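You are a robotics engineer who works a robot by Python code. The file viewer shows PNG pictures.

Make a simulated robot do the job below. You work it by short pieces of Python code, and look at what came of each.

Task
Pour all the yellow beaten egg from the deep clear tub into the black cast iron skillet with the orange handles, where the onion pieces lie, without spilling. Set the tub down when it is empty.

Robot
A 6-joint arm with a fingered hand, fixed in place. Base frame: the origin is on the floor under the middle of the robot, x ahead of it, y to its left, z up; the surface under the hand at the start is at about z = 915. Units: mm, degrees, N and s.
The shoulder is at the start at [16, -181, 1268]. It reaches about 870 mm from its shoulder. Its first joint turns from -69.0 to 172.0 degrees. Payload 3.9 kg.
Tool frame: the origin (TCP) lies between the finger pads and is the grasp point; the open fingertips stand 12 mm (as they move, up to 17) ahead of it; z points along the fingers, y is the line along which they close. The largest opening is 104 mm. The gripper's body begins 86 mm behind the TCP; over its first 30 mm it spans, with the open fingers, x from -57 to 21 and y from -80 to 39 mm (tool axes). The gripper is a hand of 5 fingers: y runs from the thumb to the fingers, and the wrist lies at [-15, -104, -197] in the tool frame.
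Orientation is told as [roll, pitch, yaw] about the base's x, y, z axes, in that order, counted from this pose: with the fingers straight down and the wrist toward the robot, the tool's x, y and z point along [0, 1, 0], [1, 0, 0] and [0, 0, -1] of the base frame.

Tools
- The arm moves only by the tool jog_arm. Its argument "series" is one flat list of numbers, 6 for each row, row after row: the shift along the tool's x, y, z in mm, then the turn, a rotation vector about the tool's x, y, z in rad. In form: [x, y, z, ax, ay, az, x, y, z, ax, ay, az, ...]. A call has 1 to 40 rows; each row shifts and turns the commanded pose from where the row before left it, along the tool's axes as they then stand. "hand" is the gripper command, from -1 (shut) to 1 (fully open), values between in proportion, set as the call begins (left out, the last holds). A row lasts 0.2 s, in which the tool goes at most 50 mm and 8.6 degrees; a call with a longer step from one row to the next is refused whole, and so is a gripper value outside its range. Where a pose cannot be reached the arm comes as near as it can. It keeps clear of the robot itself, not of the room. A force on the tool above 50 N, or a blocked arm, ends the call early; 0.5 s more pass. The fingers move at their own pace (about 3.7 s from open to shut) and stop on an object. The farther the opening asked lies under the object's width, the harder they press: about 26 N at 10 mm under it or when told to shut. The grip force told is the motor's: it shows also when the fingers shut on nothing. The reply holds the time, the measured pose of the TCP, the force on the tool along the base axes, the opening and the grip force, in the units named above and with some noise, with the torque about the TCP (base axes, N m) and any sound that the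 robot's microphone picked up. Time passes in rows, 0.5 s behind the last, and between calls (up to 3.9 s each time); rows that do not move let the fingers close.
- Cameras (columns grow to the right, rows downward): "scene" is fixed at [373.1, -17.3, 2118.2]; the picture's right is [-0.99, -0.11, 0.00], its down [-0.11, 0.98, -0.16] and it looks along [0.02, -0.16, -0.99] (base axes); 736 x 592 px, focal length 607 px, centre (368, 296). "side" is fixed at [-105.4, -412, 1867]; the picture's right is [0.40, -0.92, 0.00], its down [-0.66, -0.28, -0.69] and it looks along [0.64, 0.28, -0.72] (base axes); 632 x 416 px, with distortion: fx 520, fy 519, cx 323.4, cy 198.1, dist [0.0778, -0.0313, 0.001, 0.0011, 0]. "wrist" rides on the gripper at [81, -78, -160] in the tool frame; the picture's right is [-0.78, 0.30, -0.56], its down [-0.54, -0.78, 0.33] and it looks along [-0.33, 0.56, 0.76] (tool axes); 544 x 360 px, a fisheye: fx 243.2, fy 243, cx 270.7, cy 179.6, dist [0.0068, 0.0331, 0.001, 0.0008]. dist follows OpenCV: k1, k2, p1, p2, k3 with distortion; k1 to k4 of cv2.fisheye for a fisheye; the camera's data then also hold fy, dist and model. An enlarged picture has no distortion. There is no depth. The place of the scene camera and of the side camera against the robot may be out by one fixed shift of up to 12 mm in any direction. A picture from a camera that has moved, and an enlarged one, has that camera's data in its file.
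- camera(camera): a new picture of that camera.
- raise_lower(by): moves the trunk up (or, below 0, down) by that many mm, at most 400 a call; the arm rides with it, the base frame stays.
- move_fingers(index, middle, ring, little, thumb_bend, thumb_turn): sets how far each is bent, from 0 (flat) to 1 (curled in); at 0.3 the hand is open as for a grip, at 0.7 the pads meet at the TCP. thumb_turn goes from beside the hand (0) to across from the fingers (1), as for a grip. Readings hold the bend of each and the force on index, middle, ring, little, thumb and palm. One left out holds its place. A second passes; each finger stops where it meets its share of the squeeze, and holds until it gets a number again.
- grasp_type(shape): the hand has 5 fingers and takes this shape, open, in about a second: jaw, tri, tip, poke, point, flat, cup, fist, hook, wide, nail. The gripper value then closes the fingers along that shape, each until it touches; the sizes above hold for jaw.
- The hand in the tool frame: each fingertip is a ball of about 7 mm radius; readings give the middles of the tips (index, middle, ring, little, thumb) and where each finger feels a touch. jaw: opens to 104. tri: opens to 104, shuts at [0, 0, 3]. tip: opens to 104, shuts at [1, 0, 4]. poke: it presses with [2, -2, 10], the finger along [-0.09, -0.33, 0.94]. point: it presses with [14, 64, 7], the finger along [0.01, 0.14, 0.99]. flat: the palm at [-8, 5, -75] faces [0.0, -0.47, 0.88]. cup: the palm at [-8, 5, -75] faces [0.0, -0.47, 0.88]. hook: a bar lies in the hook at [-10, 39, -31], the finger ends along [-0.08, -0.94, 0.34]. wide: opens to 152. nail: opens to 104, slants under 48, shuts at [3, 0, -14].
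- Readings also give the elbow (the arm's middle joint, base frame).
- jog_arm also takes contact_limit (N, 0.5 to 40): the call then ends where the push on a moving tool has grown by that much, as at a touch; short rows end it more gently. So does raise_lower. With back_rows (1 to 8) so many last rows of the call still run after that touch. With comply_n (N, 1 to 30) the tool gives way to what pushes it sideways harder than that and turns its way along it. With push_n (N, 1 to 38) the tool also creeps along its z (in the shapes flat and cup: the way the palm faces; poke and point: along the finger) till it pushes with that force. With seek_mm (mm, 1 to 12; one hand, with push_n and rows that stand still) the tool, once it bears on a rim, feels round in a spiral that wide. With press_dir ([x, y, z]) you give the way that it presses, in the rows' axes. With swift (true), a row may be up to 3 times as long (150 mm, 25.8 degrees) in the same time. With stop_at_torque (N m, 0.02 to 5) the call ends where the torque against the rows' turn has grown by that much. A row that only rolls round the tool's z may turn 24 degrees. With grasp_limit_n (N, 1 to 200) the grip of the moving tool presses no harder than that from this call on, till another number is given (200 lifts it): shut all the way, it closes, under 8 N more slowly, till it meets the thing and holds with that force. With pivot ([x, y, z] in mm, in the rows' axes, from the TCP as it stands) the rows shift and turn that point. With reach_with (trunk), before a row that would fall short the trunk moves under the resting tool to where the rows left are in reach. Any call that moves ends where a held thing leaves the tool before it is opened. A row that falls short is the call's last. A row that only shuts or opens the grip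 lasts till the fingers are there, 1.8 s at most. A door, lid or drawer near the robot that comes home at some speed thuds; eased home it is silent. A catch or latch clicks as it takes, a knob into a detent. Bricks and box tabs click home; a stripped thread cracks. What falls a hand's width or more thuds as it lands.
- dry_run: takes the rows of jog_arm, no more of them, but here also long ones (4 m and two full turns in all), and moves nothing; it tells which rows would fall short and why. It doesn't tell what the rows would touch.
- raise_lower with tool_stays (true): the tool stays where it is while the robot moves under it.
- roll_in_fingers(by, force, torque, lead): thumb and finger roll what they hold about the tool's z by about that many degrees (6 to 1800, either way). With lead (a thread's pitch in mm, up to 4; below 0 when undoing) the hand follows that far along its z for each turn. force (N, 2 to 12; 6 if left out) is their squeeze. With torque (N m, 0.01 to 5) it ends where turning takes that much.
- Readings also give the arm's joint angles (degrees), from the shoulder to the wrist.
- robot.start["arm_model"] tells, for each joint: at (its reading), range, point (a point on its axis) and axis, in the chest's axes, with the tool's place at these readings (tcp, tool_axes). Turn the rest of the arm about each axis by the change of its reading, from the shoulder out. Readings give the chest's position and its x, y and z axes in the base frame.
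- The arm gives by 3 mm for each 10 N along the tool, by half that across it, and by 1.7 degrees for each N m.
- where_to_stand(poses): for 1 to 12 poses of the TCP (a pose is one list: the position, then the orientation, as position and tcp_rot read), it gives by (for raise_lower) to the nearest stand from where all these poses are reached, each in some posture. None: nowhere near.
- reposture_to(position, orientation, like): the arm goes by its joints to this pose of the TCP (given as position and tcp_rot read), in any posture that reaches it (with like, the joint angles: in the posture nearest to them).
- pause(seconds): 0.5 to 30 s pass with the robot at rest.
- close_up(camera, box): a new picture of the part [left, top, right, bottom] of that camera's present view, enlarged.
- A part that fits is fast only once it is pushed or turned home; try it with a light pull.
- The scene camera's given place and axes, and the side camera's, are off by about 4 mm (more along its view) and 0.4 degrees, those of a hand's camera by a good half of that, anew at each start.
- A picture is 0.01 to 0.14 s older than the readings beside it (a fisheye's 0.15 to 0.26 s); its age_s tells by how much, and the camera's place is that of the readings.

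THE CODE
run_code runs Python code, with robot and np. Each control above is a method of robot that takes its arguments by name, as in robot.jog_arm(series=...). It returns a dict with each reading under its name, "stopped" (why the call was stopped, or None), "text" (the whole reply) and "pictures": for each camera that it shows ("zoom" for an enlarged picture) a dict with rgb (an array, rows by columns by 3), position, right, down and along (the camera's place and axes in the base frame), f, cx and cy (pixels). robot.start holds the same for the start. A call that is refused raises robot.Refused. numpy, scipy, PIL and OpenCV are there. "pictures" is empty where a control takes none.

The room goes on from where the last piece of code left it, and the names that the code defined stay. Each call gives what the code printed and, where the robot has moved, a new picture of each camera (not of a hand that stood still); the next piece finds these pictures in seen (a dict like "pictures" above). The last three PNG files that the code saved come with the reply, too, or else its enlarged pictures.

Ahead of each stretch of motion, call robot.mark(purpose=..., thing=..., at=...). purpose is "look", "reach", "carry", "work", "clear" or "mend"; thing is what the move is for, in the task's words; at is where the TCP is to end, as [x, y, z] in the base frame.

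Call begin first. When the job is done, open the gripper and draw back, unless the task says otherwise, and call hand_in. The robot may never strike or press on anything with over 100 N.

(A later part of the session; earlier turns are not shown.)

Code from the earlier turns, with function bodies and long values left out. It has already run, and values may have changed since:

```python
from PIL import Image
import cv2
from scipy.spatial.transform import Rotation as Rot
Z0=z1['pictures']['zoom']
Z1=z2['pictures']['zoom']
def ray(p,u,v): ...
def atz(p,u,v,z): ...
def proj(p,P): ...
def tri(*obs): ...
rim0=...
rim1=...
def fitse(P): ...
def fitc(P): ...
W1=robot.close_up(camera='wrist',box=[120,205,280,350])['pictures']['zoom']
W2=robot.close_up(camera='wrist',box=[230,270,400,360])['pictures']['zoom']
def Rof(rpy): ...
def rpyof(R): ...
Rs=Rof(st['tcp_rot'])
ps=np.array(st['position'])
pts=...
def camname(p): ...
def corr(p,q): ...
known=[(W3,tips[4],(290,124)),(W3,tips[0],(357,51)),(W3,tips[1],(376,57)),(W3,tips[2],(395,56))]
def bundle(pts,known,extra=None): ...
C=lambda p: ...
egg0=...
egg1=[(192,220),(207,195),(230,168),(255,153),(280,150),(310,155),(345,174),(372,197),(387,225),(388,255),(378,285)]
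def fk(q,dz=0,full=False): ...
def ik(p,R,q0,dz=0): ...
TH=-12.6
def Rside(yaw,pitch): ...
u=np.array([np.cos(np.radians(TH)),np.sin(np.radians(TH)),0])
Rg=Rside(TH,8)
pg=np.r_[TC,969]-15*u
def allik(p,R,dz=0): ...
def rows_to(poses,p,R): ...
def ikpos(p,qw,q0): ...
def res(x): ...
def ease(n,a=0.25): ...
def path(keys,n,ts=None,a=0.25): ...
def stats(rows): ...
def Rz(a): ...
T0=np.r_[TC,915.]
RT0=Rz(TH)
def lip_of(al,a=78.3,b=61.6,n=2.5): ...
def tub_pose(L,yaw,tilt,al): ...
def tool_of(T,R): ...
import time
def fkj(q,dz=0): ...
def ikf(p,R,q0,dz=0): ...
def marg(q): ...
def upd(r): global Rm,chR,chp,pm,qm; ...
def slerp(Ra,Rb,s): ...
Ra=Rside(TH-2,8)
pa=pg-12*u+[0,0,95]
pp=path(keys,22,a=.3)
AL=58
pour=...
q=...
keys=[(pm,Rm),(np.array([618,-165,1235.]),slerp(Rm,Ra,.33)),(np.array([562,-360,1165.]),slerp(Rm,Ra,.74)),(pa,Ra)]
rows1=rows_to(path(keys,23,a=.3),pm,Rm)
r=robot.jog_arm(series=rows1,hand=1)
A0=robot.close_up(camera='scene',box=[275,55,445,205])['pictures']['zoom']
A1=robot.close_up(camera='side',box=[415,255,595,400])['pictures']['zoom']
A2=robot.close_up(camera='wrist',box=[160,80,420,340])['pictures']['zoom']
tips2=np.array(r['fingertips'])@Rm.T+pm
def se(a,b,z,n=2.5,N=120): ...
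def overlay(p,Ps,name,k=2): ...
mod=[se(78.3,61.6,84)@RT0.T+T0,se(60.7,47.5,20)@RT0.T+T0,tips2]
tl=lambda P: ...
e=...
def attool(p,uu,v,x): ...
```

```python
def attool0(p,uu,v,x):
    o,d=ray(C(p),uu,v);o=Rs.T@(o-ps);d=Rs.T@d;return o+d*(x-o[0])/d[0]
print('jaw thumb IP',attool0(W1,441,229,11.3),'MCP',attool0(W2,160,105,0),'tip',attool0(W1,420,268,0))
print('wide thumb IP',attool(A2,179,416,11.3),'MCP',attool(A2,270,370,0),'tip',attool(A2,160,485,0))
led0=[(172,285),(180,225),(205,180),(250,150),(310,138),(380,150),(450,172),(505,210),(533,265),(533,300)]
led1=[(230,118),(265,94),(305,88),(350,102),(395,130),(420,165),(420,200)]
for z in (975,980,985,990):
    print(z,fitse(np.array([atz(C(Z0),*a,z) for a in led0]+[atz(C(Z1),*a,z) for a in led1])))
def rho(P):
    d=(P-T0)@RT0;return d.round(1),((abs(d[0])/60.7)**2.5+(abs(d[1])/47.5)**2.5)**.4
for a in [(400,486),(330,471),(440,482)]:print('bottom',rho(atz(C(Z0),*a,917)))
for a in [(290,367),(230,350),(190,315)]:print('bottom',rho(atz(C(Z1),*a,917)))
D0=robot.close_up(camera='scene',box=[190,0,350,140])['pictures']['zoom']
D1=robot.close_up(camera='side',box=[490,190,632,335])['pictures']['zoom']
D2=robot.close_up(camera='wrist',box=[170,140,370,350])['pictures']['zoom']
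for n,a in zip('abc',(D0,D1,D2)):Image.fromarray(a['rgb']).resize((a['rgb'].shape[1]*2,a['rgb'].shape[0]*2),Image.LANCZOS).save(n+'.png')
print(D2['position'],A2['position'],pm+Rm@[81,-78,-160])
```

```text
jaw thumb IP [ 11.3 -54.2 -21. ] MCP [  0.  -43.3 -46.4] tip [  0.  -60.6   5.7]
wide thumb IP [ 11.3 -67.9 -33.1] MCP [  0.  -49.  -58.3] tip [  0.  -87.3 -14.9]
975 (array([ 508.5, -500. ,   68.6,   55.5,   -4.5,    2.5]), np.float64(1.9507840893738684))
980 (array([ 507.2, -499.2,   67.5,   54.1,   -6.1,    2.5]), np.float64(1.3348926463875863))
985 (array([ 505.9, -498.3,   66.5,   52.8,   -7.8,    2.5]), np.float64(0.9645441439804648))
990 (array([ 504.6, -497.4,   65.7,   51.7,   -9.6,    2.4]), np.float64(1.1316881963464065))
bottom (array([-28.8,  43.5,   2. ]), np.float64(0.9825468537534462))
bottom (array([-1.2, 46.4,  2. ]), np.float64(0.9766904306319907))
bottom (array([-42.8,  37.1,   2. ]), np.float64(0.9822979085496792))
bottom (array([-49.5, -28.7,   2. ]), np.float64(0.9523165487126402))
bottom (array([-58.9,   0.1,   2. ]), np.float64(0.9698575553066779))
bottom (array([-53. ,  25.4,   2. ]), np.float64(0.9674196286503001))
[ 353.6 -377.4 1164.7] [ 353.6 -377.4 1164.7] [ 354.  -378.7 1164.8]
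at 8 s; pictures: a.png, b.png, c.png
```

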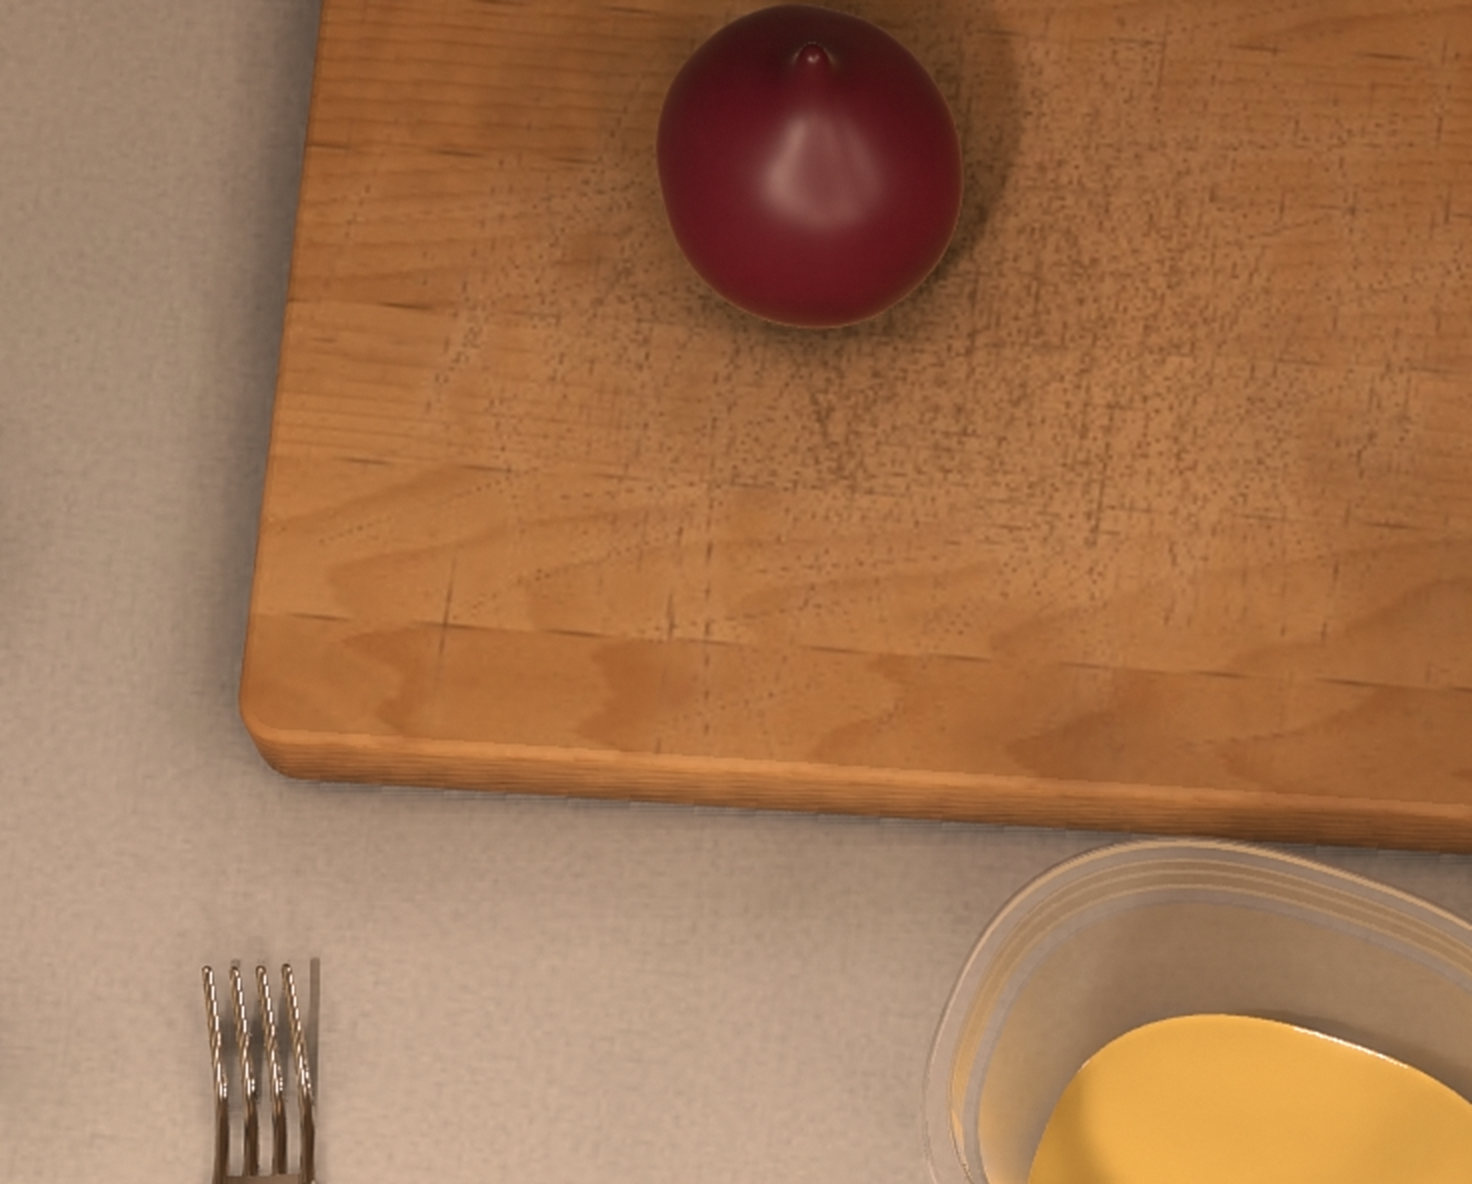

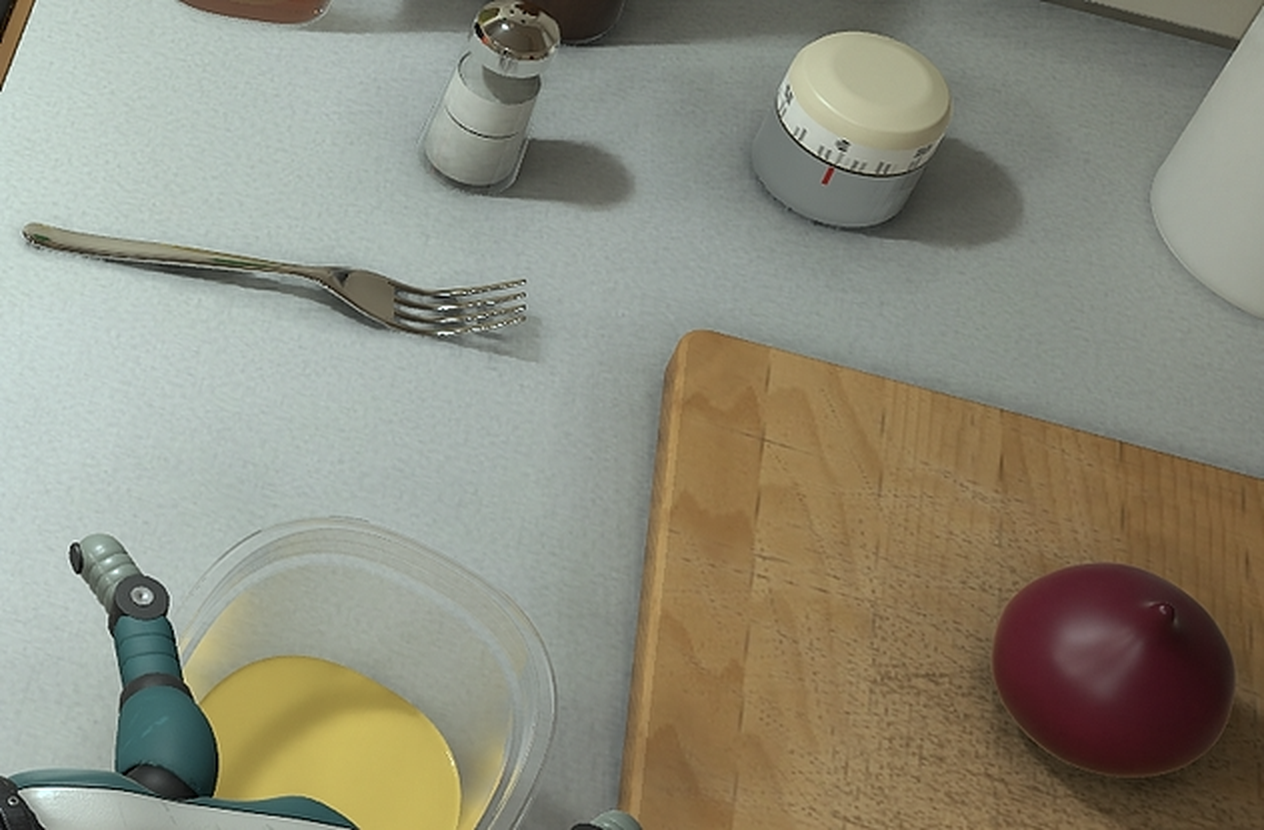

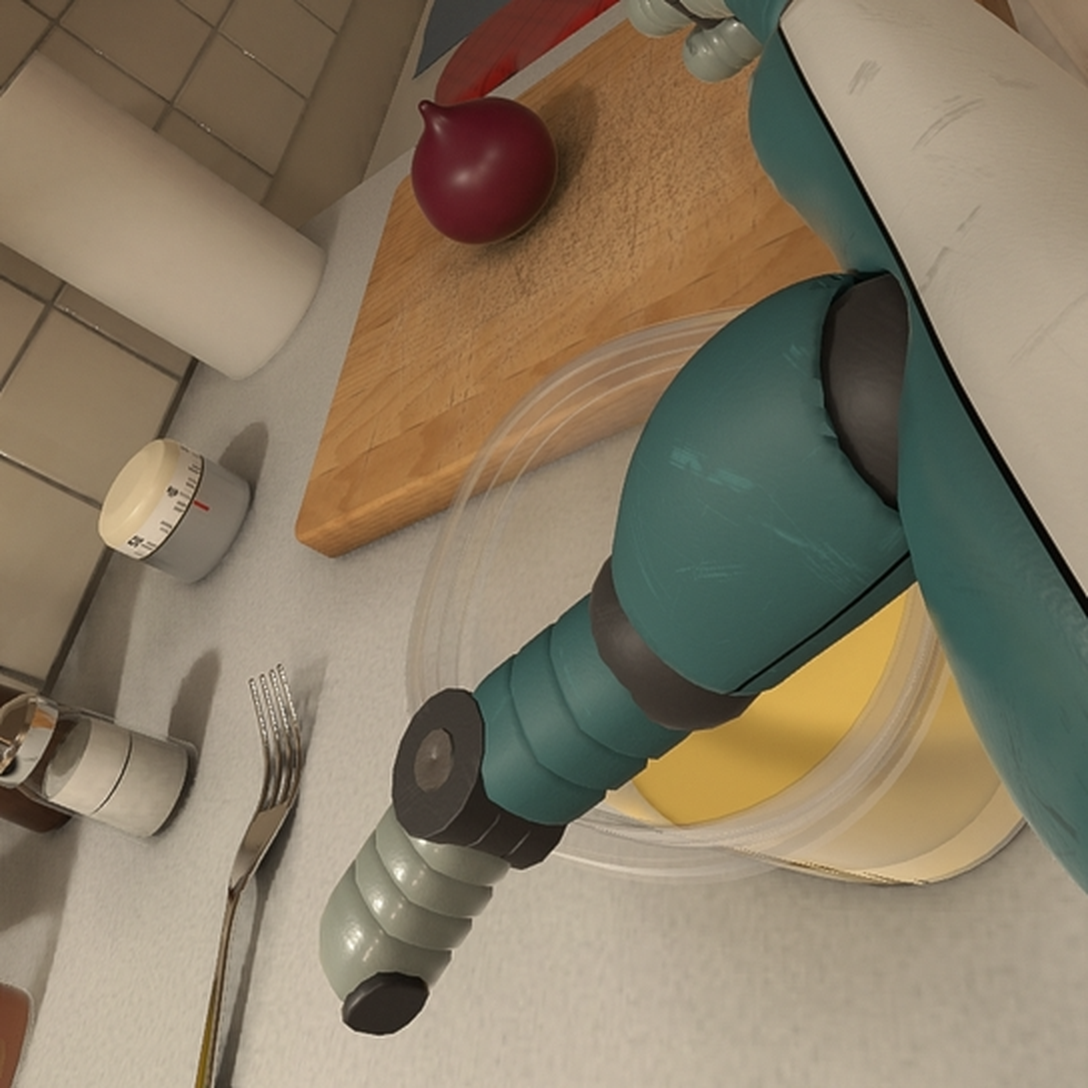

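```python
h=lambda p,x,y:(p,x/2,y/2)
pts2=dict(pts)
pts2.update(stem=[h(D0,812,53),h(D1,1163,609),h(D2,424,105),(W2,406,288)],
 tine1=[h(D0,207,968),h(D1,526,282),h(D2,251,680)],
 tine4=[h(D0,286,965),h(D1,526,318),h(D2,279,665)],
 timer=[h(D1,828,176),h(D2,201,506)],
 thIP=[h(A0,630,773),h(A1,386,226),h(D2,434,758)],
 iPIP=[h(A0,916,280),h(A1,769,489),h(A2,582,213)],
 thtip=[h(A0,556,848),h(A1,345,185),h(D2,378,952)],
 itip=[h(A0,800,194),h(A1,862,460),h(A2,531,260)])
def ex(d):return np.r_[(d['corner'][2]-915)/4,(d['thtip']-tips2[4])/2,(d['itip']-tips2[0])/1.5]
Q=bundle(pts2,known,ex)
rimw=[(735,309),(660,322),(590,350),(520,402),(470,470),(430,560),(408,650),(408,700),(560,858),(620,877),(700,884),(770,873)]
for z in (992,995,998,1001):
    print(z,fitse(np.array([atz(C(Z0),*a,z) for a in rim0]))[0],fitse(np.array([atz(C(Z1),*a,z) for a in rim1]))[0],
      fitse(np.array([atz(C(Z0),*a,z) for a in rim0]+[atz(C(Z1),*a,z) for a in rim1]+[atz(C(D2),a[0]/2,a[1]/2,z) for a in rimw])))
for z in (929,932,935):
    print(z,fitse(np.array([atz(C(Z0),*a,z) for a in egg0]+[atz(C(Z1),*a,z) for a in egg1])))
print(tips2[[0,4]])
```

```text
cost 17.79302711752512 q [-0.1  5.2 -3.4 -2.1  2.1  0.5 -0.5 -0.5  0.4 -0.8  2.  -1.7 -0.1 -0.1  0.2  0.3 -0.2  6.9  0.  -0.1 -0.1]
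corner [ 435.8 -310.1  914.8] [1.3 1.4 2.2]
bfar [ 771.2 -591.9  933.1] [2.3 2.3 2.9]
onion [ 535.7 -110.7  922.9] [1.5 1.2 3.1]
onion2 [ 650.8 -149.7  924.1] [1.9 1.3 3.3]
h2 [ 748.2 -115.4  968.9] [2.3 1.3 3.5]
tab [ 421.  -474.8  998.3] [1.2 1.6 2.1]
stem [ 638.8 -734.1 1013.6] [1.7 2.2 1.6]
tine1 [ 773.6 -529.6  936.1] [2.5 1.7 2.1]
tine4 [ 754.5 -532.4  936.2] [2.4 1.7 2.1]
timer [ 869.  -632.6  945.4] [5.  2.8 3.2]
thIP [ 466.3 -421.3 1075.2] [1.5 1.1 1.5]
iPIP [ 413.8 -541.1 1085.5] [1.1 1.5 1.3]
thtip [ 483.  -404.5 1065.2] [1.2 1.  1.2]
itip [ 443.3 -567.5 1070. ] [1.  1.2 1. ]
992 [ 506.5 -494.4   78.7   62.7  -11.9    2.4] [ 509.1 -494.8   78.6   61.5  -12.9    2.6] (array([ 508.3, -495.1,   79.6,   62.7,  -13.4,    2.4]), np.float64(1.700512840404623))
995 [ 506.1 -493.1   78.5   62.5  -11.9    2.4] [ 507.  -494.5   78.4   61.3  -12.9    2.6] (array([ 506.8, -494. ,   78.8,   62.2,  -13.1,    2.5]), np.float64(1.005002964771412))
998 [ 505.8 -491.8   78.3   62.4  -11.9    2.4] [ 504.8 -494.2   78.1   61.1  -12.9    2.6] (array([ 505.2, -492.8,   78.1,   61.7,  -12.7,    2.5]), np.float64(1.0969268872859126))
1001 [ 505.4 -490.5   78.1   62.2  -11.9    2.4] [ 502.7 -493.9   77.8   60.9  -12.9    2.6] (array([ 503.6, -491.7,   77.3,   61.3,  -12.4,    2.5]), np.float64(1.8632992402116466))
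929 (array([ 508.3, -494.8,   61.2,   48.2,  -11.4,    2.6]), np.float64(0.7887649391667294))
932 (array([ 507.5, -494.4,   60.7,   47.6,  -12.4,    2.6]), np.float64(0.3926851344265587))
935 (array([ 506.7, -493.9,   60.2,   47. ,  -13.4,    2.5]), np.float64(0.3234818471799091))
[[ 442.8 -567.2 1069.4]
 [ 482.3 -405.7 1063.6]]
at 8 s; pictures: none, as the robot has not moved
```

```python
print('jaw thumb IP',attool0(W1,441,229,11.3),'MCP',attool0(W2,160,105,0),'tip',attool0(W1,420,268,0))
print('wide thumb IP',attool(A2,179,416,11.3),'MCP',attool(A2,270,370,0),'tip',attool(A2,160,485,0))
print('thumb axis',[attool(A0,*a,0) for a in [(382,374),(430,358),(478,352)]],'mid PIP',tl(tri((C(A0),486,143),(C(A1),389,284))[0]),'idx MCP',tl(tri((C(A0),486,226),(C(A1),309,247))[0]))
TC=np.array([506.3,-493.6]);T0=np.r_[TC,914.];TH=-12.8;RT0=Rz(TH);u=RT0[:,0]
from scipy.spatial import cKDTree
from scipy.optimize import linprog
def ring(a,b,z,N=300):
    t=np.linspace(0,2*np.pi,N,endpoint=False);c,s=np.cos(t),np.sin(t);rr=(np.abs(c/a)**2.5+np.abs(s/b)**2.5)**-.4
    return np.stack([rr*c,rr*s,np.full(N,float(z))],1)
cl=[ring(59.3+z*.11,46.6+z*.092,z) for z in np.arange(0,72,1.5)]+[ring(71,56.3,z) for z in (72,74,76,78)]+[ring(75,59,79)]+[ring(78.3,61.6,z) for z in (78,80,82.5)]
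cl.append(np.array([[-77-11*np.cos(t),12*np.sin(t),82] for t in np.linspace(-1.5,1.5,20)]))
CL=np.vstack(cl);KD=cKDTree(CL)
FW=dict(index=[[12,33,-76],[11,65,-52.5],[9,78,-30.5],[6.4,82.1,-13.9]],middle=[[-8,36,-76],[-9,73,-57],[-10,84,-31],[-11,83.7,-13.7]],
 ring=[[-27,33,-77],[-28,68,-57],[-28,80,-34],[-28.5,83.7,-17.2]],little=[[-46,27,-79],[-46,53,-62],[-45.5,67,-48],[-45,76,-36.3]],
 thumb=[[0,-22,-93],[0,-44,-55],[0,-64,-31],[0,-84,-15.8]])
FJ=dict(index=[[12,33,-76],[10,50,-39],[7.5,57,-14],[5.4,58.2,2.7]],middle=[[-8,36,-76],[-9,60,-41],[-10,65,-13],[-10.7,59,4.5]],
 ring=[[-27,33,-77],[-28,55,-42],[-28,61,-16],[-27.8,59.1,.6]],little=[[-46,27,-79],[-45,45,-53],[-44,53,-34],[-43.2,57,-19.3]],
 thumb=[[0,-22,-93],[0,-37,-49],[0,-50,-21],[0,-59,2.3]])
tt=np.linspace(0,3,19)
def dens(F):F=np.array(F,float);return np.stack([np.interp(tt,range(4),F[:,i]) for i in range(3)],1)
FWd={k:dens(v) for k,v in FW.items()};FJd={k:dens(v) for k,v in FJ.items()}
RAD={k:np.interp(tt,range(4),[10,9,8,7]) for k in FW};RAD['thumb']=np.interp(tt,[0,.5,1,2,3],[13,17,12,10,8])
palm=np.array([[x,y,z] for x in (-48,-30,-10,10) for y,z in ((-15,-99),(0,-91),(18,-79),(30,-76))],float)
SS=np.linspace(0,2.2,45)
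def gpose(b,l,hh,dy,pi,ro):
    return np.array([-b,l,hh]),Rside(dy,pi)@Rot.from_euler('z',ro,degrees=True).as_matrix()
def evalg(g,mu=.6,verb=False):
    p,R=gpose(*g);cl=(KD.query(palm@R.T+p)[0]-10).min();low=(palm@R.T+p)[:,2].min()-10;cons=[]
    for k in FW:
        X=(FWd[k][None]+SS[:,None,None]*(FJd[k]-FWd[k])[None])@R.T+p
        d,ii=KD.query(X,distance_upper_bound=35);d=d-RAD[k];cl=min(cl,d[0].min());low=min(low,(X[0,:,2]-RAD[k]).min())
        hit=np.where(d.min(1)<0)[0]
        if len(hit)==0:continue
        s=hit[0];j=d[s].argmin();c=CL[ii[s,j]];n=c-X[s,j];n/=np.linalg.norm(n);cons.append((k,c,n,SS[s],tt[j]))
    if verb:
        for c in cons:print('  ',c[0],c[1],np.round(c[2]*100),'close',round(c[3],2),'at',round(c[4],1))
    if cl<0 or len(cons)<5:return cl,low,0,0
    cols=[];own=[]
    for i,(k,c,n,_,_) in enumerate(cons):
        a=np.cross(n,[0,0,1.]);a/=np.linalg.norm(a);b=np.cross(n,a)
        for t in np.arange(8)*np.pi/4:
            f=n+mu*(np.cos(t)*a+np.sin(t)*b);cols.append(np.r_[f,np.cross(c,f)/50]);own.append(i)
    G=np.array(cols).T;own=np.array(own);Aub=np.array([np.r_[own==i,0] for i in range(5)],float);out=[]
    for com,gd in (([0,0,15.],[0,0,-1.]),([20,32,42.],[.48,.77,-.42])):
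        w=np.r_[gd,np.cross(com,gd)/50]
        s=linprog(np.r_[np.zeros(len(own)),-1],Aub,[6,6,6,4,20],np.c_[G,w],np.zeros(6));out.append(-s.fun)
    return cl,low,*out
t=time.time();RES=[]
for dy in (0,-8,-16):
  for pi,hh in ((0,62),(8,53),(16,49)):
    for b in (10,16,22,28):
      for l in (-8,-2,4,10,16):
        g=(b,l,hh,dy,pi,0);RES.append((g,evalg(g)))
ok=[x for x in RES if x[1][0]>2.5];ok.sort(key=lambda x:-min(x[1][2:]))
for g,e in ok[:20]:print(g,np.array(e))
for g,e in ok[:3]:print(g);evalg(g,verb=True)
print(time.time()-t)
```

```text
jaw thumb IP [ 11.3 -51.5 -19.6] MCP [  0.  -40.7 -44.4] tip [ -0.  -57.8   7.2]
wide thumb IP [ 11.3 -65.  -31.5] MCP [  0.  -46.3 -56.1] tip [  0.  -84.1 -13.3]
thumb axis [array([ -0. , -47.1, -53.1]), array([  0. , -33.1, -71.5]), array([  0. , -23.9, -91.6])] mid PIP [ -1.8  76.3 -57.7] idx MCP [ 10.9  30.8 -76.2]
(28, 16, 62, -8, 0, 0) [ 7.2  4.  10.8 12. ]
(22, 16, 53, -16, 8, 0) [ 3.7  6.   9.9 10.4]
(28, 16, 53, -8, 8, 0) [ 8.6  6.   9.8 10.1]
(22, 10, 53, -16, 8, 0) [4.9 6.  8.7 9.3]
(28, 16, 53, -16, 8, 0) [8.6 6.  8.3 9.5]
(28, 10, 62, -16, 0, 0) [12.3  4.   8.2  9.4]
(28, 10, 62, -8, 0, 0) [11.6  4.   8.2  9.3]
(28, 16, 62, -16, 0, 0) [8.7 4.  7.8 9.1]
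(28, 10, 53, -8, 8, 0) [10.4  6.   7.6  7.8]
(28, 10, 49, -16, 16, 0) [5.7 8.7 7.3 8.2]
(28, 10, 53, -16, 8, 0) [10.1  6.   7.2  7.7]
(28, 16, 49, -16, 16, 0) [ 4.1  8.7  7.1 10.1]
(28, 10, 53, 0, 8, 0) [9.7 6.  7.3 6.9]
(22, 16, 62, -16, 0, 0) [5.5 4.  6.7 9.2]
(28, 4, 62, -8, 0, 0) [11.4  4.   6.1  6.5]
(28, 4, 62, -16, 0, 0) [11.2  4.   6.   6.6]
(28, 16, 53, 0, 8, 0) [6.7 6.  6.8 6. ]
(22, 16, 53, -8, 8, 0) [3.9 6.  6.  7.1]
(28, 4, 53, -16, 8, 0) [11.4  6.   5.3  4.9]
(22, 16, 62, -8, 0, 0) [4.  4.  4.8 6. ]
(28, 16, 62, -8, 0, 0)
   index [-45.2 -48.1  72. ] [28. 76. 58.] close 0.45 at 2.8
   middle [-37.8 -45.7  52.5] [38. 91. 19.] close 0.6 at 3.0
   ring [-38.9 -43.2  34.5] [45. 89.  8.] close 0.7 at 3.0
   little [-50.2 -33.4  19.5] [73. 67. 11.] close 1.0 at 3.0
   thumb [-8.8 52.3 63. ] [ 10. -98.  14.] close 1.55 at 3.0
(22, 16, 53, -16, 8, 0)
   index [-44.4 -43.4  61.5] [58. 80. 16.] close 0.5 at 2.8
   middle [-40.7 -43.3  43.5] [55. 82. 16.] close 0.65 at 3.0
   ring [-43.9 -39.5  27. ] [56. 81. 19.] close 0.75 at 3.0
   little [-54.5 -27.   13.5] [83. 55. 10.] close 1.1 at 3.0
   thumb [ 1.1 51.4 52.5] [ -0. -99.  12.] close 1.45 at 3.0
(28, 16, 53, -8, 8, 0)
   index [-39.5 -45.8  60. ] [31. 95.  9.] close 0.55 at 3.0
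   middle [-38.4 -44.4  43.5] [36. 92. 14.] close 0.65 at 3.0
   ring [-40.6 -41.5  27. ] [51. 83. 21.] close 0.8 at 3.0
   little [-52.2 -30.2  13.5] [79. 60. 12.] close 1.2 at 3.0
   thumb [-9.8 51.2 52.5] [ -1. -99.  15.] close 1.55 at 3.0
4.431323289871216
at 8 s; pictures: none, as the robot has not moved
```

```python
def contacts(g):
    p,R=gpose(*g);cl=(KD.query(palm@R.T+p)[0]-10).min();low=99;cons=[];brd=99
    for k in FW:
        X=(FWd[k][None]+SS[:,None,None]*(FJd[k]-FWd[k])[None])@R.T+p
        d,ii=KD.query(X,distance_upper_bound=35);d=d-RAD[k];cl=min(cl,d[0].min());low=min(low,(X[:25,6:,2]-RAD[k][6:]).min())
        B=X[0]@RT0.T+T0;brd=min(brd,(np.hypot(np.maximum(0,B[:,1]+600),np.maximum(0,B[:,2]-935))-RAD[k]).min())
        hit=np.where(d.min(1)<0)[0]
        if len(hit)==0:continue
        s=hit[0];j=d[s].argmin();c=CL[ii[s,j]];n=c-X[s,j];n/=np.linalg.norm(n)
        if c[2]<71:
            a,b=59.3+c[2]*.11,46.6+c[2]*.092;n=-np.sign(c[:2])*np.abs(c[:2]/[a,b])**1.5/[a,b];n=np.r_[n/np.linalg.norm(n),.1];n/=np.linalg.norm(n)
        cons.append((k,c,n,SS[s],tt[j]))
    return cl,low,brd,cons
def mumin(cons):
    def feas(mu):
        cols=[];own=[]
        for i,(k,c,n,_,_) in enumerate(cons):
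            a=np.cross(n,[0,0,1.]);a/=np.linalg.norm(a);b=np.cross(n,a);t=np.arange(8)[:,None]*np.pi/4
            f=n+mu*(np.cos(t)*a+np.sin(t)*b);cols.append(np.c_[f,np.cross(c,f)/50]);own+=[i]*8
        G=np.vstack(cols).T;own=np.array(own);E=np.array([own==i for i in range(4)],float)
        for com,gd in (([0,0,15.],[0,0,-2.2]),([20,28,35.],[1,1.6,-1.1])):
            if not linprog(np.zeros(40),A_eq=np.vstack([G,E]),b_eq=np.r_[-np.r_[gd,np.cross(com,gd)/50],5,5,5,3.5]).success:return False
        return True
    lo,hi=.1,1.1
    for i in range(6):
        m=(lo+hi)/2
        if feas(m):hi=m
        else:lo=m
    return hi
t=time.time();RES=[]
for dy in (0,-5,-10,-15):
  for pi,hh,ro in ((6,49,-6),(6,54,0)):
    for b in (18,22,26):
      for l in (0,5,10,15):
        g=(b,l,hh,dy,pi,ro);cl,low,brd,cons=contacts(g)
        if cl>1.5 and len(cons)==5:RES.append((round(mumin(cons),2),g,np.array([cl,low,brd]),cons))
RES.sort(key=lambda x:x[0])
for x in RES[:30]:print(*x[:3])
for x in RES[:3]:
    print(x[1])
    for c in x[3]:print('  ',c[0],c[1],np.round(c[2]*100),'close',round(c[3],2),'at',round(c[4],1))
print(time.time()-t)
```

```text
0.37 (26, 5, 49, -10, 6, -6) [11.5  5.6 39.1]
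0.38 (26, 15, 54, 0, 6, 0) [ 6.8  5.7 43. ]
0.38 (26, 10, 49, -10, 6, -6) [ 9.2  5.6 43.9]
0.41 (26, 5, 49, -15, 6, -6) [10.5  5.6 43.8]
0.43 (26, 5, 49, 0, 6, -6) [10.5  5.6 31.6]
0.43 (26, 5, 49, -5, 6, -6) [11.4  5.6 35.1]
0.43 (26, 10, 54, -5, 6, 0) [ 9.5  5.7 41.8]
0.43 (26, 15, 54, -5, 6, 0) [ 7.8  5.7 46.6]
0.43 (22, 10, 54, -10, 6, 0) [ 6.7  5.7 45.1]
0.43 (26, 10, 49, -15, 6, -6) [ 9.1  5.6 48.5]
0.44 (26, 15, 49, 0, 6, -6) [ 4.2  5.6 41.1]
0.44 (26, 10, 54, 0, 6, 0) [ 9.3  5.7 38.2]
0.44 (26, 5, 54, -10, 6, 0) [10.1  5.7 41.1]
0.46 (22, 15, 49, -10, 6, -6) [ 3.7  5.6 47.8]
0.46 (22, 15, 54, -10, 6, 0) [ 5.3  5.7 49.9]
0.46 (26, 10, 54, -10, 6, 0) [10.1  5.7 45.9]
0.48 (26, 15, 49, -5, 6, -6) [ 5.2  5.6 44.6]
0.48 (26, 15, 49, -10, 6, -6) [ 6.2  5.6 48.7]
0.48 (22, 5, 54, -15, 6, 0) [ 7.4  5.7 44.9]
0.48 (22, 10, 54, -15, 6, 0) [ 6.2  5.7 49.7]
0.48 (26, 5, 54, -15, 6, 0) [10.8  5.7 45.8]
0.49 (26, 5, 54, -5, 6, 0) [10.   5.7 37. ]
0.49 (26, 15, 54, -10, 6, 0) [ 8.4  5.7 50.8]
0.49 (22, 10, 49, -15, 6, -6) [ 5.9  5.6 47.7]
0.49 (26, 0, 49, -15, 6, -6) [11.6  5.6 39. ]
0.49 (26, 15, 49, -15, 6, -6) [ 7.4  5.6 53.3]
0.51 (22, 15, 54, 0, 6, 0) [ 3.8  5.7 42.2]
0.51 (26, 0, 49, -10, 6, -6) [11.6  5.6 34.4]
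0.51 (18, 10, 54, -15, 6, 0) [ 3.2  5.7 48.8]
0.51 (26, 10, 54, -15, 6, 0) [ 9.6  5.7 50.6]
(26, 5, 49, -10, 6, -6)
   index [-37.3 -47.   63. ] [36. 93. 10.] close 0.9 at 2.7
   middle [-30.2 -47.5  45. ] [27. 96. 10.] close 1.05 at 3.0
   ring [-31.5 -45.3  27. ] [30. 95. 10.] close 1.2 at 3.0
   little [-44.9 -37.1  13.5] [59. 80. 10.] close 1.55 at 3.0
   thumb [-23.1  49.1  45. ] [ 18. -98.  10.] close 1.15 at 2.5
(26, 15, 54, 0, 6, 0)
   index [-29.8 -49.3  61.5] [25. 96. 10.] close 0.5 at 3.0
   middle [-28.9 -47.7  43.5] [25. 96. 10.] close 0.6 at 3.0
   ring [-31.5 -45.3  27. ] [30. 95. 10.] close 0.7 at 3.0
   little [-45.9 -36.4  13.5] [61. 79. 10.] close 1.0 at 3.0
   thumb [-21.1  50.3  54. ] [ 15. -98.  10.] close 1.6 at 2.7
(26, 10, 49, -10, 6, -6)
   index [-38.5 -46.5  63. ] [38. 92. 10.] close 0.7 at 2.8
   middle [-33.7 -46.4  45. ] [32. 94. 10.] close 0.85 at 3.0
   ring [-35.  -44.2  28.5] [36. 93. 10.] close 1.05 at 3.0
   little [-46.9 -35.6  13.5] [64. 77. 10.] close 1.4 at 3.0
   thumb [-17.4  50.   45. ] [ 11. -99.  10.] close 1.35 at 2.7
3.5866153240203857
at 8 s; pictures: none, as the robot has not moved
```

```python
def wpose(g):
    p,R=gpose(*g);return T0+RT0@p,RT0@R
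def clear(p,R):
    p=RT0.T@(p-T0);R=RT0.T@R
    d={k:(KD.query(FWd[k]@R.T+p)[0]-RAD[k]).min().round(1) for k in FW};d['palm']=(KD.query(palm@R.T+p)[0]-10).min().round(1);k=min(d,key=d.get);return k,d[k]
G=(24,6,50,-10,6,-6);print(contacts(G))
pg,Rg=wpose(G)
keys=[(pm,Rm),wpose((36,6,108,-7,7,-3)),wpose((36,8,68,-10,6,-6)),wpose((31,7,53,-10,6,-6)),(pg,Rg)]
pp=path(keys,12,a=.35);q=qm
for p,R in pp:
    q,e=ikf(p,R,q);print(q,round(e,1),p,clear(p,R),'wr',fkj(q)[2][4])
rows2=rows_to(pp,pm,Rm);print(stats(rows2));print(robot.dry_run(series=rows2)['text'])
```

```text
(np.float64(9.110495974116223), np.float64(6.553034753612003), np.float64(39.89148139430084), [('index', array([-53.8, -42.7,  72. ]), array([0.6, 0.6, 0.6]), np.float64(0.75), np.float64(1.6666666666666665)), ('middle', array([-29. , -47.8,  45. ]), array([0.3, 1. , 0.1]), np.float64(1.0), np.float64(3.0)), ('ring', array([-31.6, -45.4,  28.5]), array([0.3, 0.9, 0.1]), np.float64(1.1500000000000001), np.float64(3.0)), ('little', array([-44., -38.,  15.]), array([0.6, 0.8, 0.1]), np.float64(1.4500000000000002), np.float64(3.0)), ('thumb', array([-25.5,  48.8,  46.5]), array([ 0.2, -1. ,  0.1]), np.float64(1.1500000000000001), np.float64(2.333333333333333))])
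[  2.7  45.3 123.1 -29.9 -79.9 152.9] 0.0 [ 475.9 -490.3 1059.3] ('palm', np.float64(32.0)) wr [ 312.1 -338.6 1072.9]
[  3.1  42.6 122.4 -32.4 -79.2 151.6] 0.0 [ 475.3 -488.5 1053.7] ('palm', np.float64(28.5)) wr [ 313.3 -334.7 1065.9]
[  3.5  39.1 121.2 -36.1 -78.  150.3] 0.0 [ 474.4 -485.7 1045.2] ('palm', np.float64(24.8)) wr [ 315.3 -328.9 1055.3]
[  3.7  35.5 119.7 -40.2 -76.6 149.6] 0.0 [ 473.5 -482.7 1035. ] ('palm', np.float64(23.2)) wr [ 317.7 -322.4 1042.5]
[  3.6  32.5 117.9 -44.3 -75.1 149.7] 0.0 [ 472.7 -480.2 1024.4] ('ring', np.float64(22.0)) wr [ 320.4 -316.4 1028.9]
[  3.3  30.1 116.  -48.1 -73.6 150.5] 0.0 [ 472.2 -478.5 1013.7] ('thumb', np.float64(18.6)) wr [ 323.2 -311.7 1015. ]
[  2.9  28.3 113.9 -51.5 -72.1 151.9] 0.0 [ 472.  -477.7 1002.5] ('thumb', np.float64(13.8)) wr [ 325.9 -308.4 1000.7]
[  2.4  27.  111.7 -54.4 -70.7 153.8] 0.0 [ 472.4 -477.6  990.4] ('thumb', np.float64(13.1)) wr [ 328.1 -306.7  986.2]
[  1.8  26.2 109.6 -56.4 -69.4 156. ] 0.0 [ 473.4 -478.1  977.4] ('index', np.float64(13.6)) wr [ 329.8 -306.7  972.3]
[  1.8  25.7 107.7 -57.4 -68.2 157.6] 0.0 [ 476.7 -479.5  967.9] ('index', np.float64(13.6)) wr [ 333.  -308.2  962.9]
[  2.6  25.5 106.2 -57.7 -67.4 158.1] 0.0 [ 482.  -481.6  964.7] ('index', np.float64(10.6)) wr [ 338.3 -310.3  959.7]
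[  3.   25.4 105.6 -57.8 -67.1 158.2] 0.0 [ 484.2 -482.4  964. ] ('index', np.float64(9.1)) wr [ 340.5 -311.1  959. ]
(12, np.float64(13.1), np.float64(1.6))
every row is in reach
fingertips at the last pose, as now bent (base frame): [[441.0, -551.0, 982.0], [439.0, -553.0, 965.0], [433.0, -552.0, 949.0], [416.0, -540.0, 933.0], [500.0, -397.0, 959.0]]
at 8 s; pictures: scene, wrist, side
```

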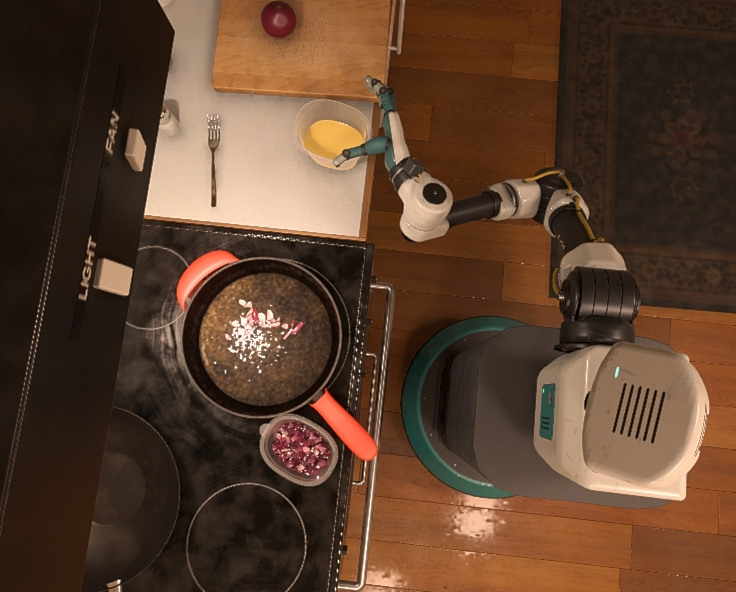

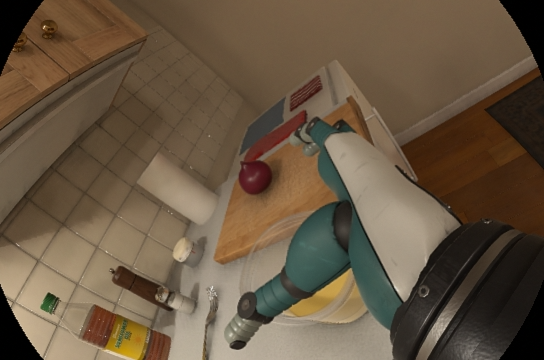

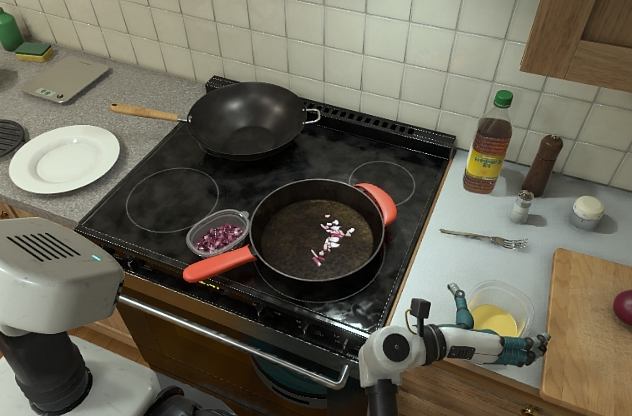

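```python
G=(24.5,6,49.5,-10,6,-6);pg,Rg=wpose(G)
keys=[(pm,Rm),wpose((34,6,108,-7,7,-3)),wpose((33,7,68,-10,6,-6)),wpose((29,6.5,54,-10,6,-6)),(pg,Rg)]
rows2=rows_to(path(keys,11,a=.35),pm,Rm)
robot.mark(purpose='reach',thing='deep clear tub',at=[float(x) for x in pg])
r=robot.jog_arm(series=rows2);print(r['text']);upd(r);print(pg,rpyof(Rg))
def look3(b0=[275,70,445,220],b1=[415,265,595,410],b2=[130,60,400,350]):
    global A0,A1,A2
    A0=robot.close_up(camera='scene',box=b0)['pictures']['zoom']
    A1=robot.close_up(camera='side',box=b1)['pictures']['zoom']
    A2=robot.close_up(camera='wrist',box=b2)['pictures']['zoom']
    for n,a in zip('abc',(A0,A1,A2)):Image.fromarray(a['rgb']).save(n+'.png')
look3()
```

```text
clock: 11.2
position: [483.6, -481.3, 966.3]
tcp_rot: [83.9, -5.7, -112.0]
contact_force: [0.3, 0.0, 0.6]
moment: [0.01, -0.02, 0.03]
finger_gap: 151.9
grip_force: 0.0
shape: wide
bend: [0.14, 0.16, 0.13, 0.0, 0.0, 1.0]
finger forces: [0.0, 0.1, 0.0, 0.1, 0.0, 0.0]
fingertips: [[6.4, 82.1, -13.9], [-11.0, 83.7, -13.7], [-28.5, 83.7, -17.2], [-45.1, 75.9, -36.3], [-0.3, -84.1, -15.8]]
joint angles: [2.5, 25.5, 0.0, 107.1, -57.2, -67.8, 157.5]
elbow: [52.1, -322.0, 866.1]
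joints allow a turn about the tool's z of: [40.0, -120.0]
trunk travel left (down, up): [-271.0, 186.0]
chest position: [-5.0, -3.4, 1166.1]
chest axes: [[0.9957, 0.0003, -0.0925], [0.0, 1.0, 0.003], [0.0925, -0.003, 0.9957]]
[ 483.7 -482.3  963.5] [  84.    -6.  -112.2]
at 11 s; pictures: scene, wrist, side, a.png, b.png, c.png
```

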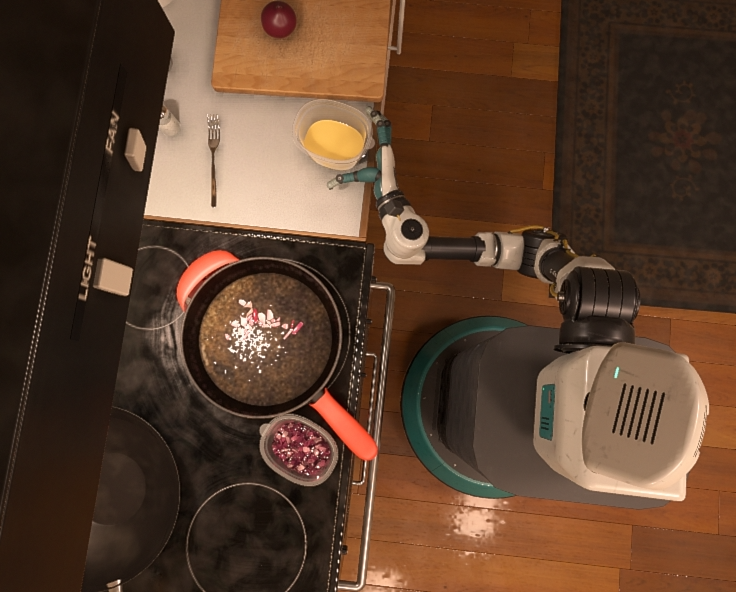

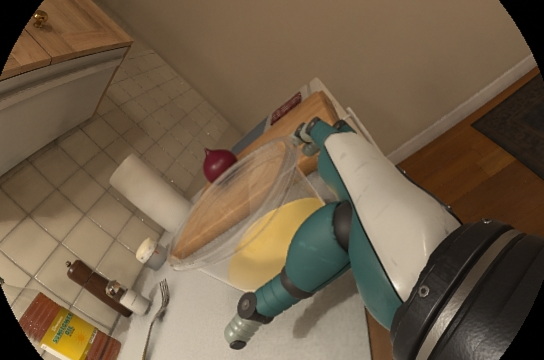

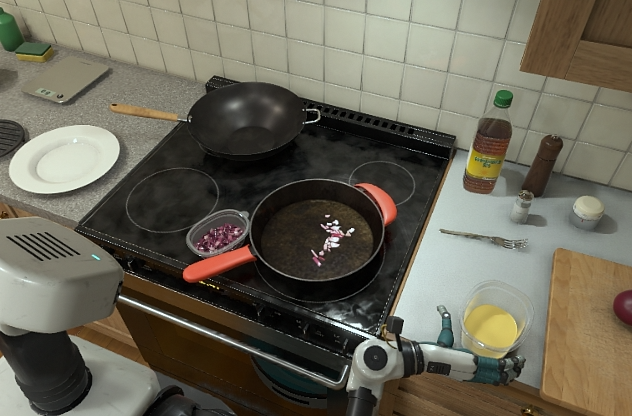

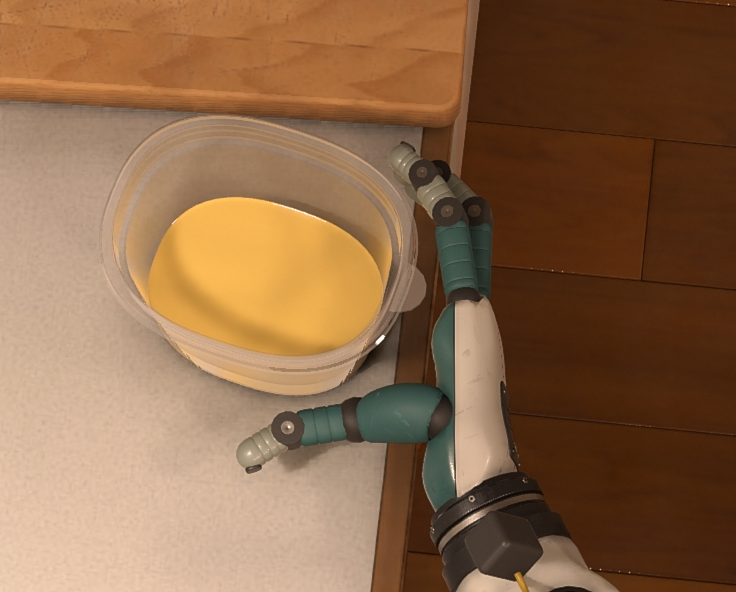

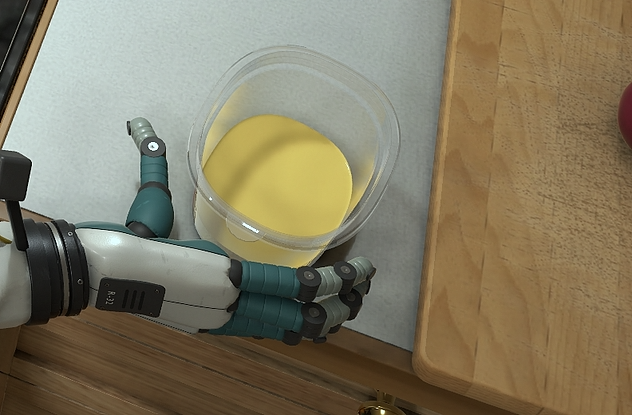

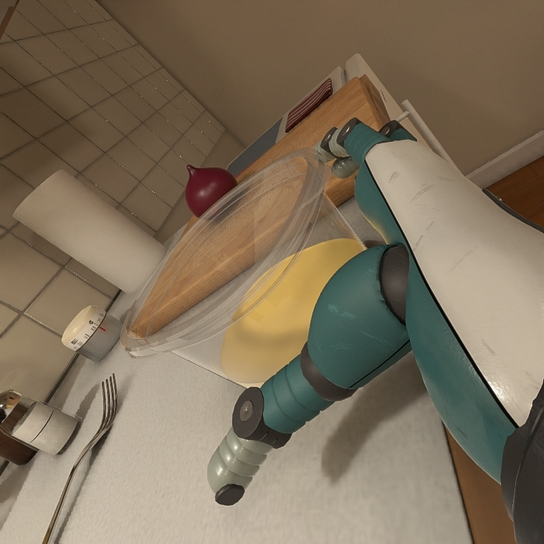

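```python
tips3=np.array(r['fingertips'])@Rm.T+pm
def tubmod(T,R):return [se(78.3,61.6,82.5)@R.T+T,se(60.5,47.3,19.5)@R.T+T,se(59.3,46.6,1)@R.T+T]
overlay(A2,tubmod(T0,RT0)+[tips3],'a.png');overlay(A1,tubmod(T0,RT0)+[tips3],'b.png')
print(A2['position']-Rm@[81,-78,-160])
for g in [(24.5,7,52,-10,6,-6),(24.5,6,49,-10,6,-6),(23,6,48.5,-8,6,-5),(22,7,48.5,-7,6,-5),(24,6,48.5,-6,6,-5),(24,8,48.5,-5,6,-5)]:
    cl,low,brd,cons=contacts(g);print(g,round(cl,1),round(low,1),mumin(cons))
    for c in cons:print('  ',c[0],c[1],np.round(c[2]*100),'close',round(c[3],2),'at',round(c[4],1))
```

```text
[ 482.3 -480.8  966.5]
(24.5, 7, 52, -10, 6, -6) 8.3 8.6 0.8500000000000001
   index [-65.1 -41.3  78. ] [52. 39. 76.] close 0.55 at 1.3
   middle [-30.3 -47.8  48. ] [27. 96. 10.] close 0.95 at 3.0
   ring [-32.9 -45.3  31.5] [32. 94. 10.] close 1.1 at 3.0
   little [-45.2 -37.4  16.5] [59. 80. 10.] close 1.45 at 3.0
   thumb [-25.7  49.1  49.5] [ 20. -97.  10.] close 1.2 at 2.3
(24.5, 6, 49, -10, 6, -6) 10.0 5.6 0.5531250000000001
   index [-55.  -41.7  72. ] [37. 58. 73.] close 0.8 at 1.7
   middle [-29.  -47.8  45. ] [25. 96. 10.] close 1.0 at 3.0
   ring [-31.5 -45.3  27. ] [30. 95. 10.] close 1.15 at 3.0
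   little [-44.9 -37.1  13.5] [59. 80. 10.] close 1.5 at 3.0
   thumb [-25.5  48.8  46.5] [ 20. -97.  10.] close 1.15 at 2.3
(23, 6, 48.5, -8, 6, -5) 9.6 4.2 0.4125000000000001
   index [-34.7 -47.8  61.5] [32. 94. 10.] close 0.8 at 2.7
   middle [-26.5 -48.3  43.5] [22. 97. 10.] close 0.95 at 3.0
   ring [-29.2 -46.   27. ] [27. 96. 10.] close 1.1 at 3.0
   little [-42.7 -38.5  12. ] [54. 84. 10.] close 1.4 at 3.0
   thumb [-29.1  48.   46.5] [ 25. -96.  10.] close 1.15 at 2.2
(22, 7, 48.5, -7, 6, -5) 8.2 4.2 0.4125000000000001
   index [-33.5 -48.2  61.5] [31. 95. 10.] close 0.75 at 2.7
   middle [-26.5 -48.3  43.5] [22. 97. 10.] close 0.9 at 3.0
   ring [-28.  -46.3  27. ] [25. 96. 10.] close 1.05 at 3.0
   little [-41.8 -39.2  13.5] [51. 85. 10.] close 1.35 at 3.0
   thumb [-29.1  48.   46.5] [ 25. -96.  10.] close 1.2 at 2.2
(24, 6, 48.5, -6, 6, -5) 10.1 4.2 0.4437500000000001
   index [-33.5 -48.2  61.5] [31. 95. 10.] close 0.8 at 2.7
   middle [-26.5 -48.3  43.5] [22. 97. 10.] close 0.95 at 3.0
   ring [-28.  -46.3  27. ] [25. 96. 10.] close 1.1 at 3.0
   little [-41.7 -39.1  12. ] [51. 85. 10.] close 1.45 at 3.0
   thumb [-31.4  47.3  46.5] [ 29. -95.  10.] close 1.15 at 2.2
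(24, 8, 48.5, -5, 6, -5) 9.0 4.2 0.3812500000000001
   index [-33.5 -48.2  61.5] [31. 95. 10.] close 0.7 at 2.7
   middle [-26.5 -48.3  43.5] [22. 97. 10.] close 0.9 at 3.0
   ring [-28.  -46.3  27. ] [25. 96. 10.] close 1.05 at 3.0
   little [-42.7 -38.5  12. ] [54. 84. 10.] close 1.35 at 3.0
   thumb [-27.9  48.3  46.5] [ 24. -97.  10.] close 1.25 at 2.3
at 11 s; pictures: a.png, b.png
```

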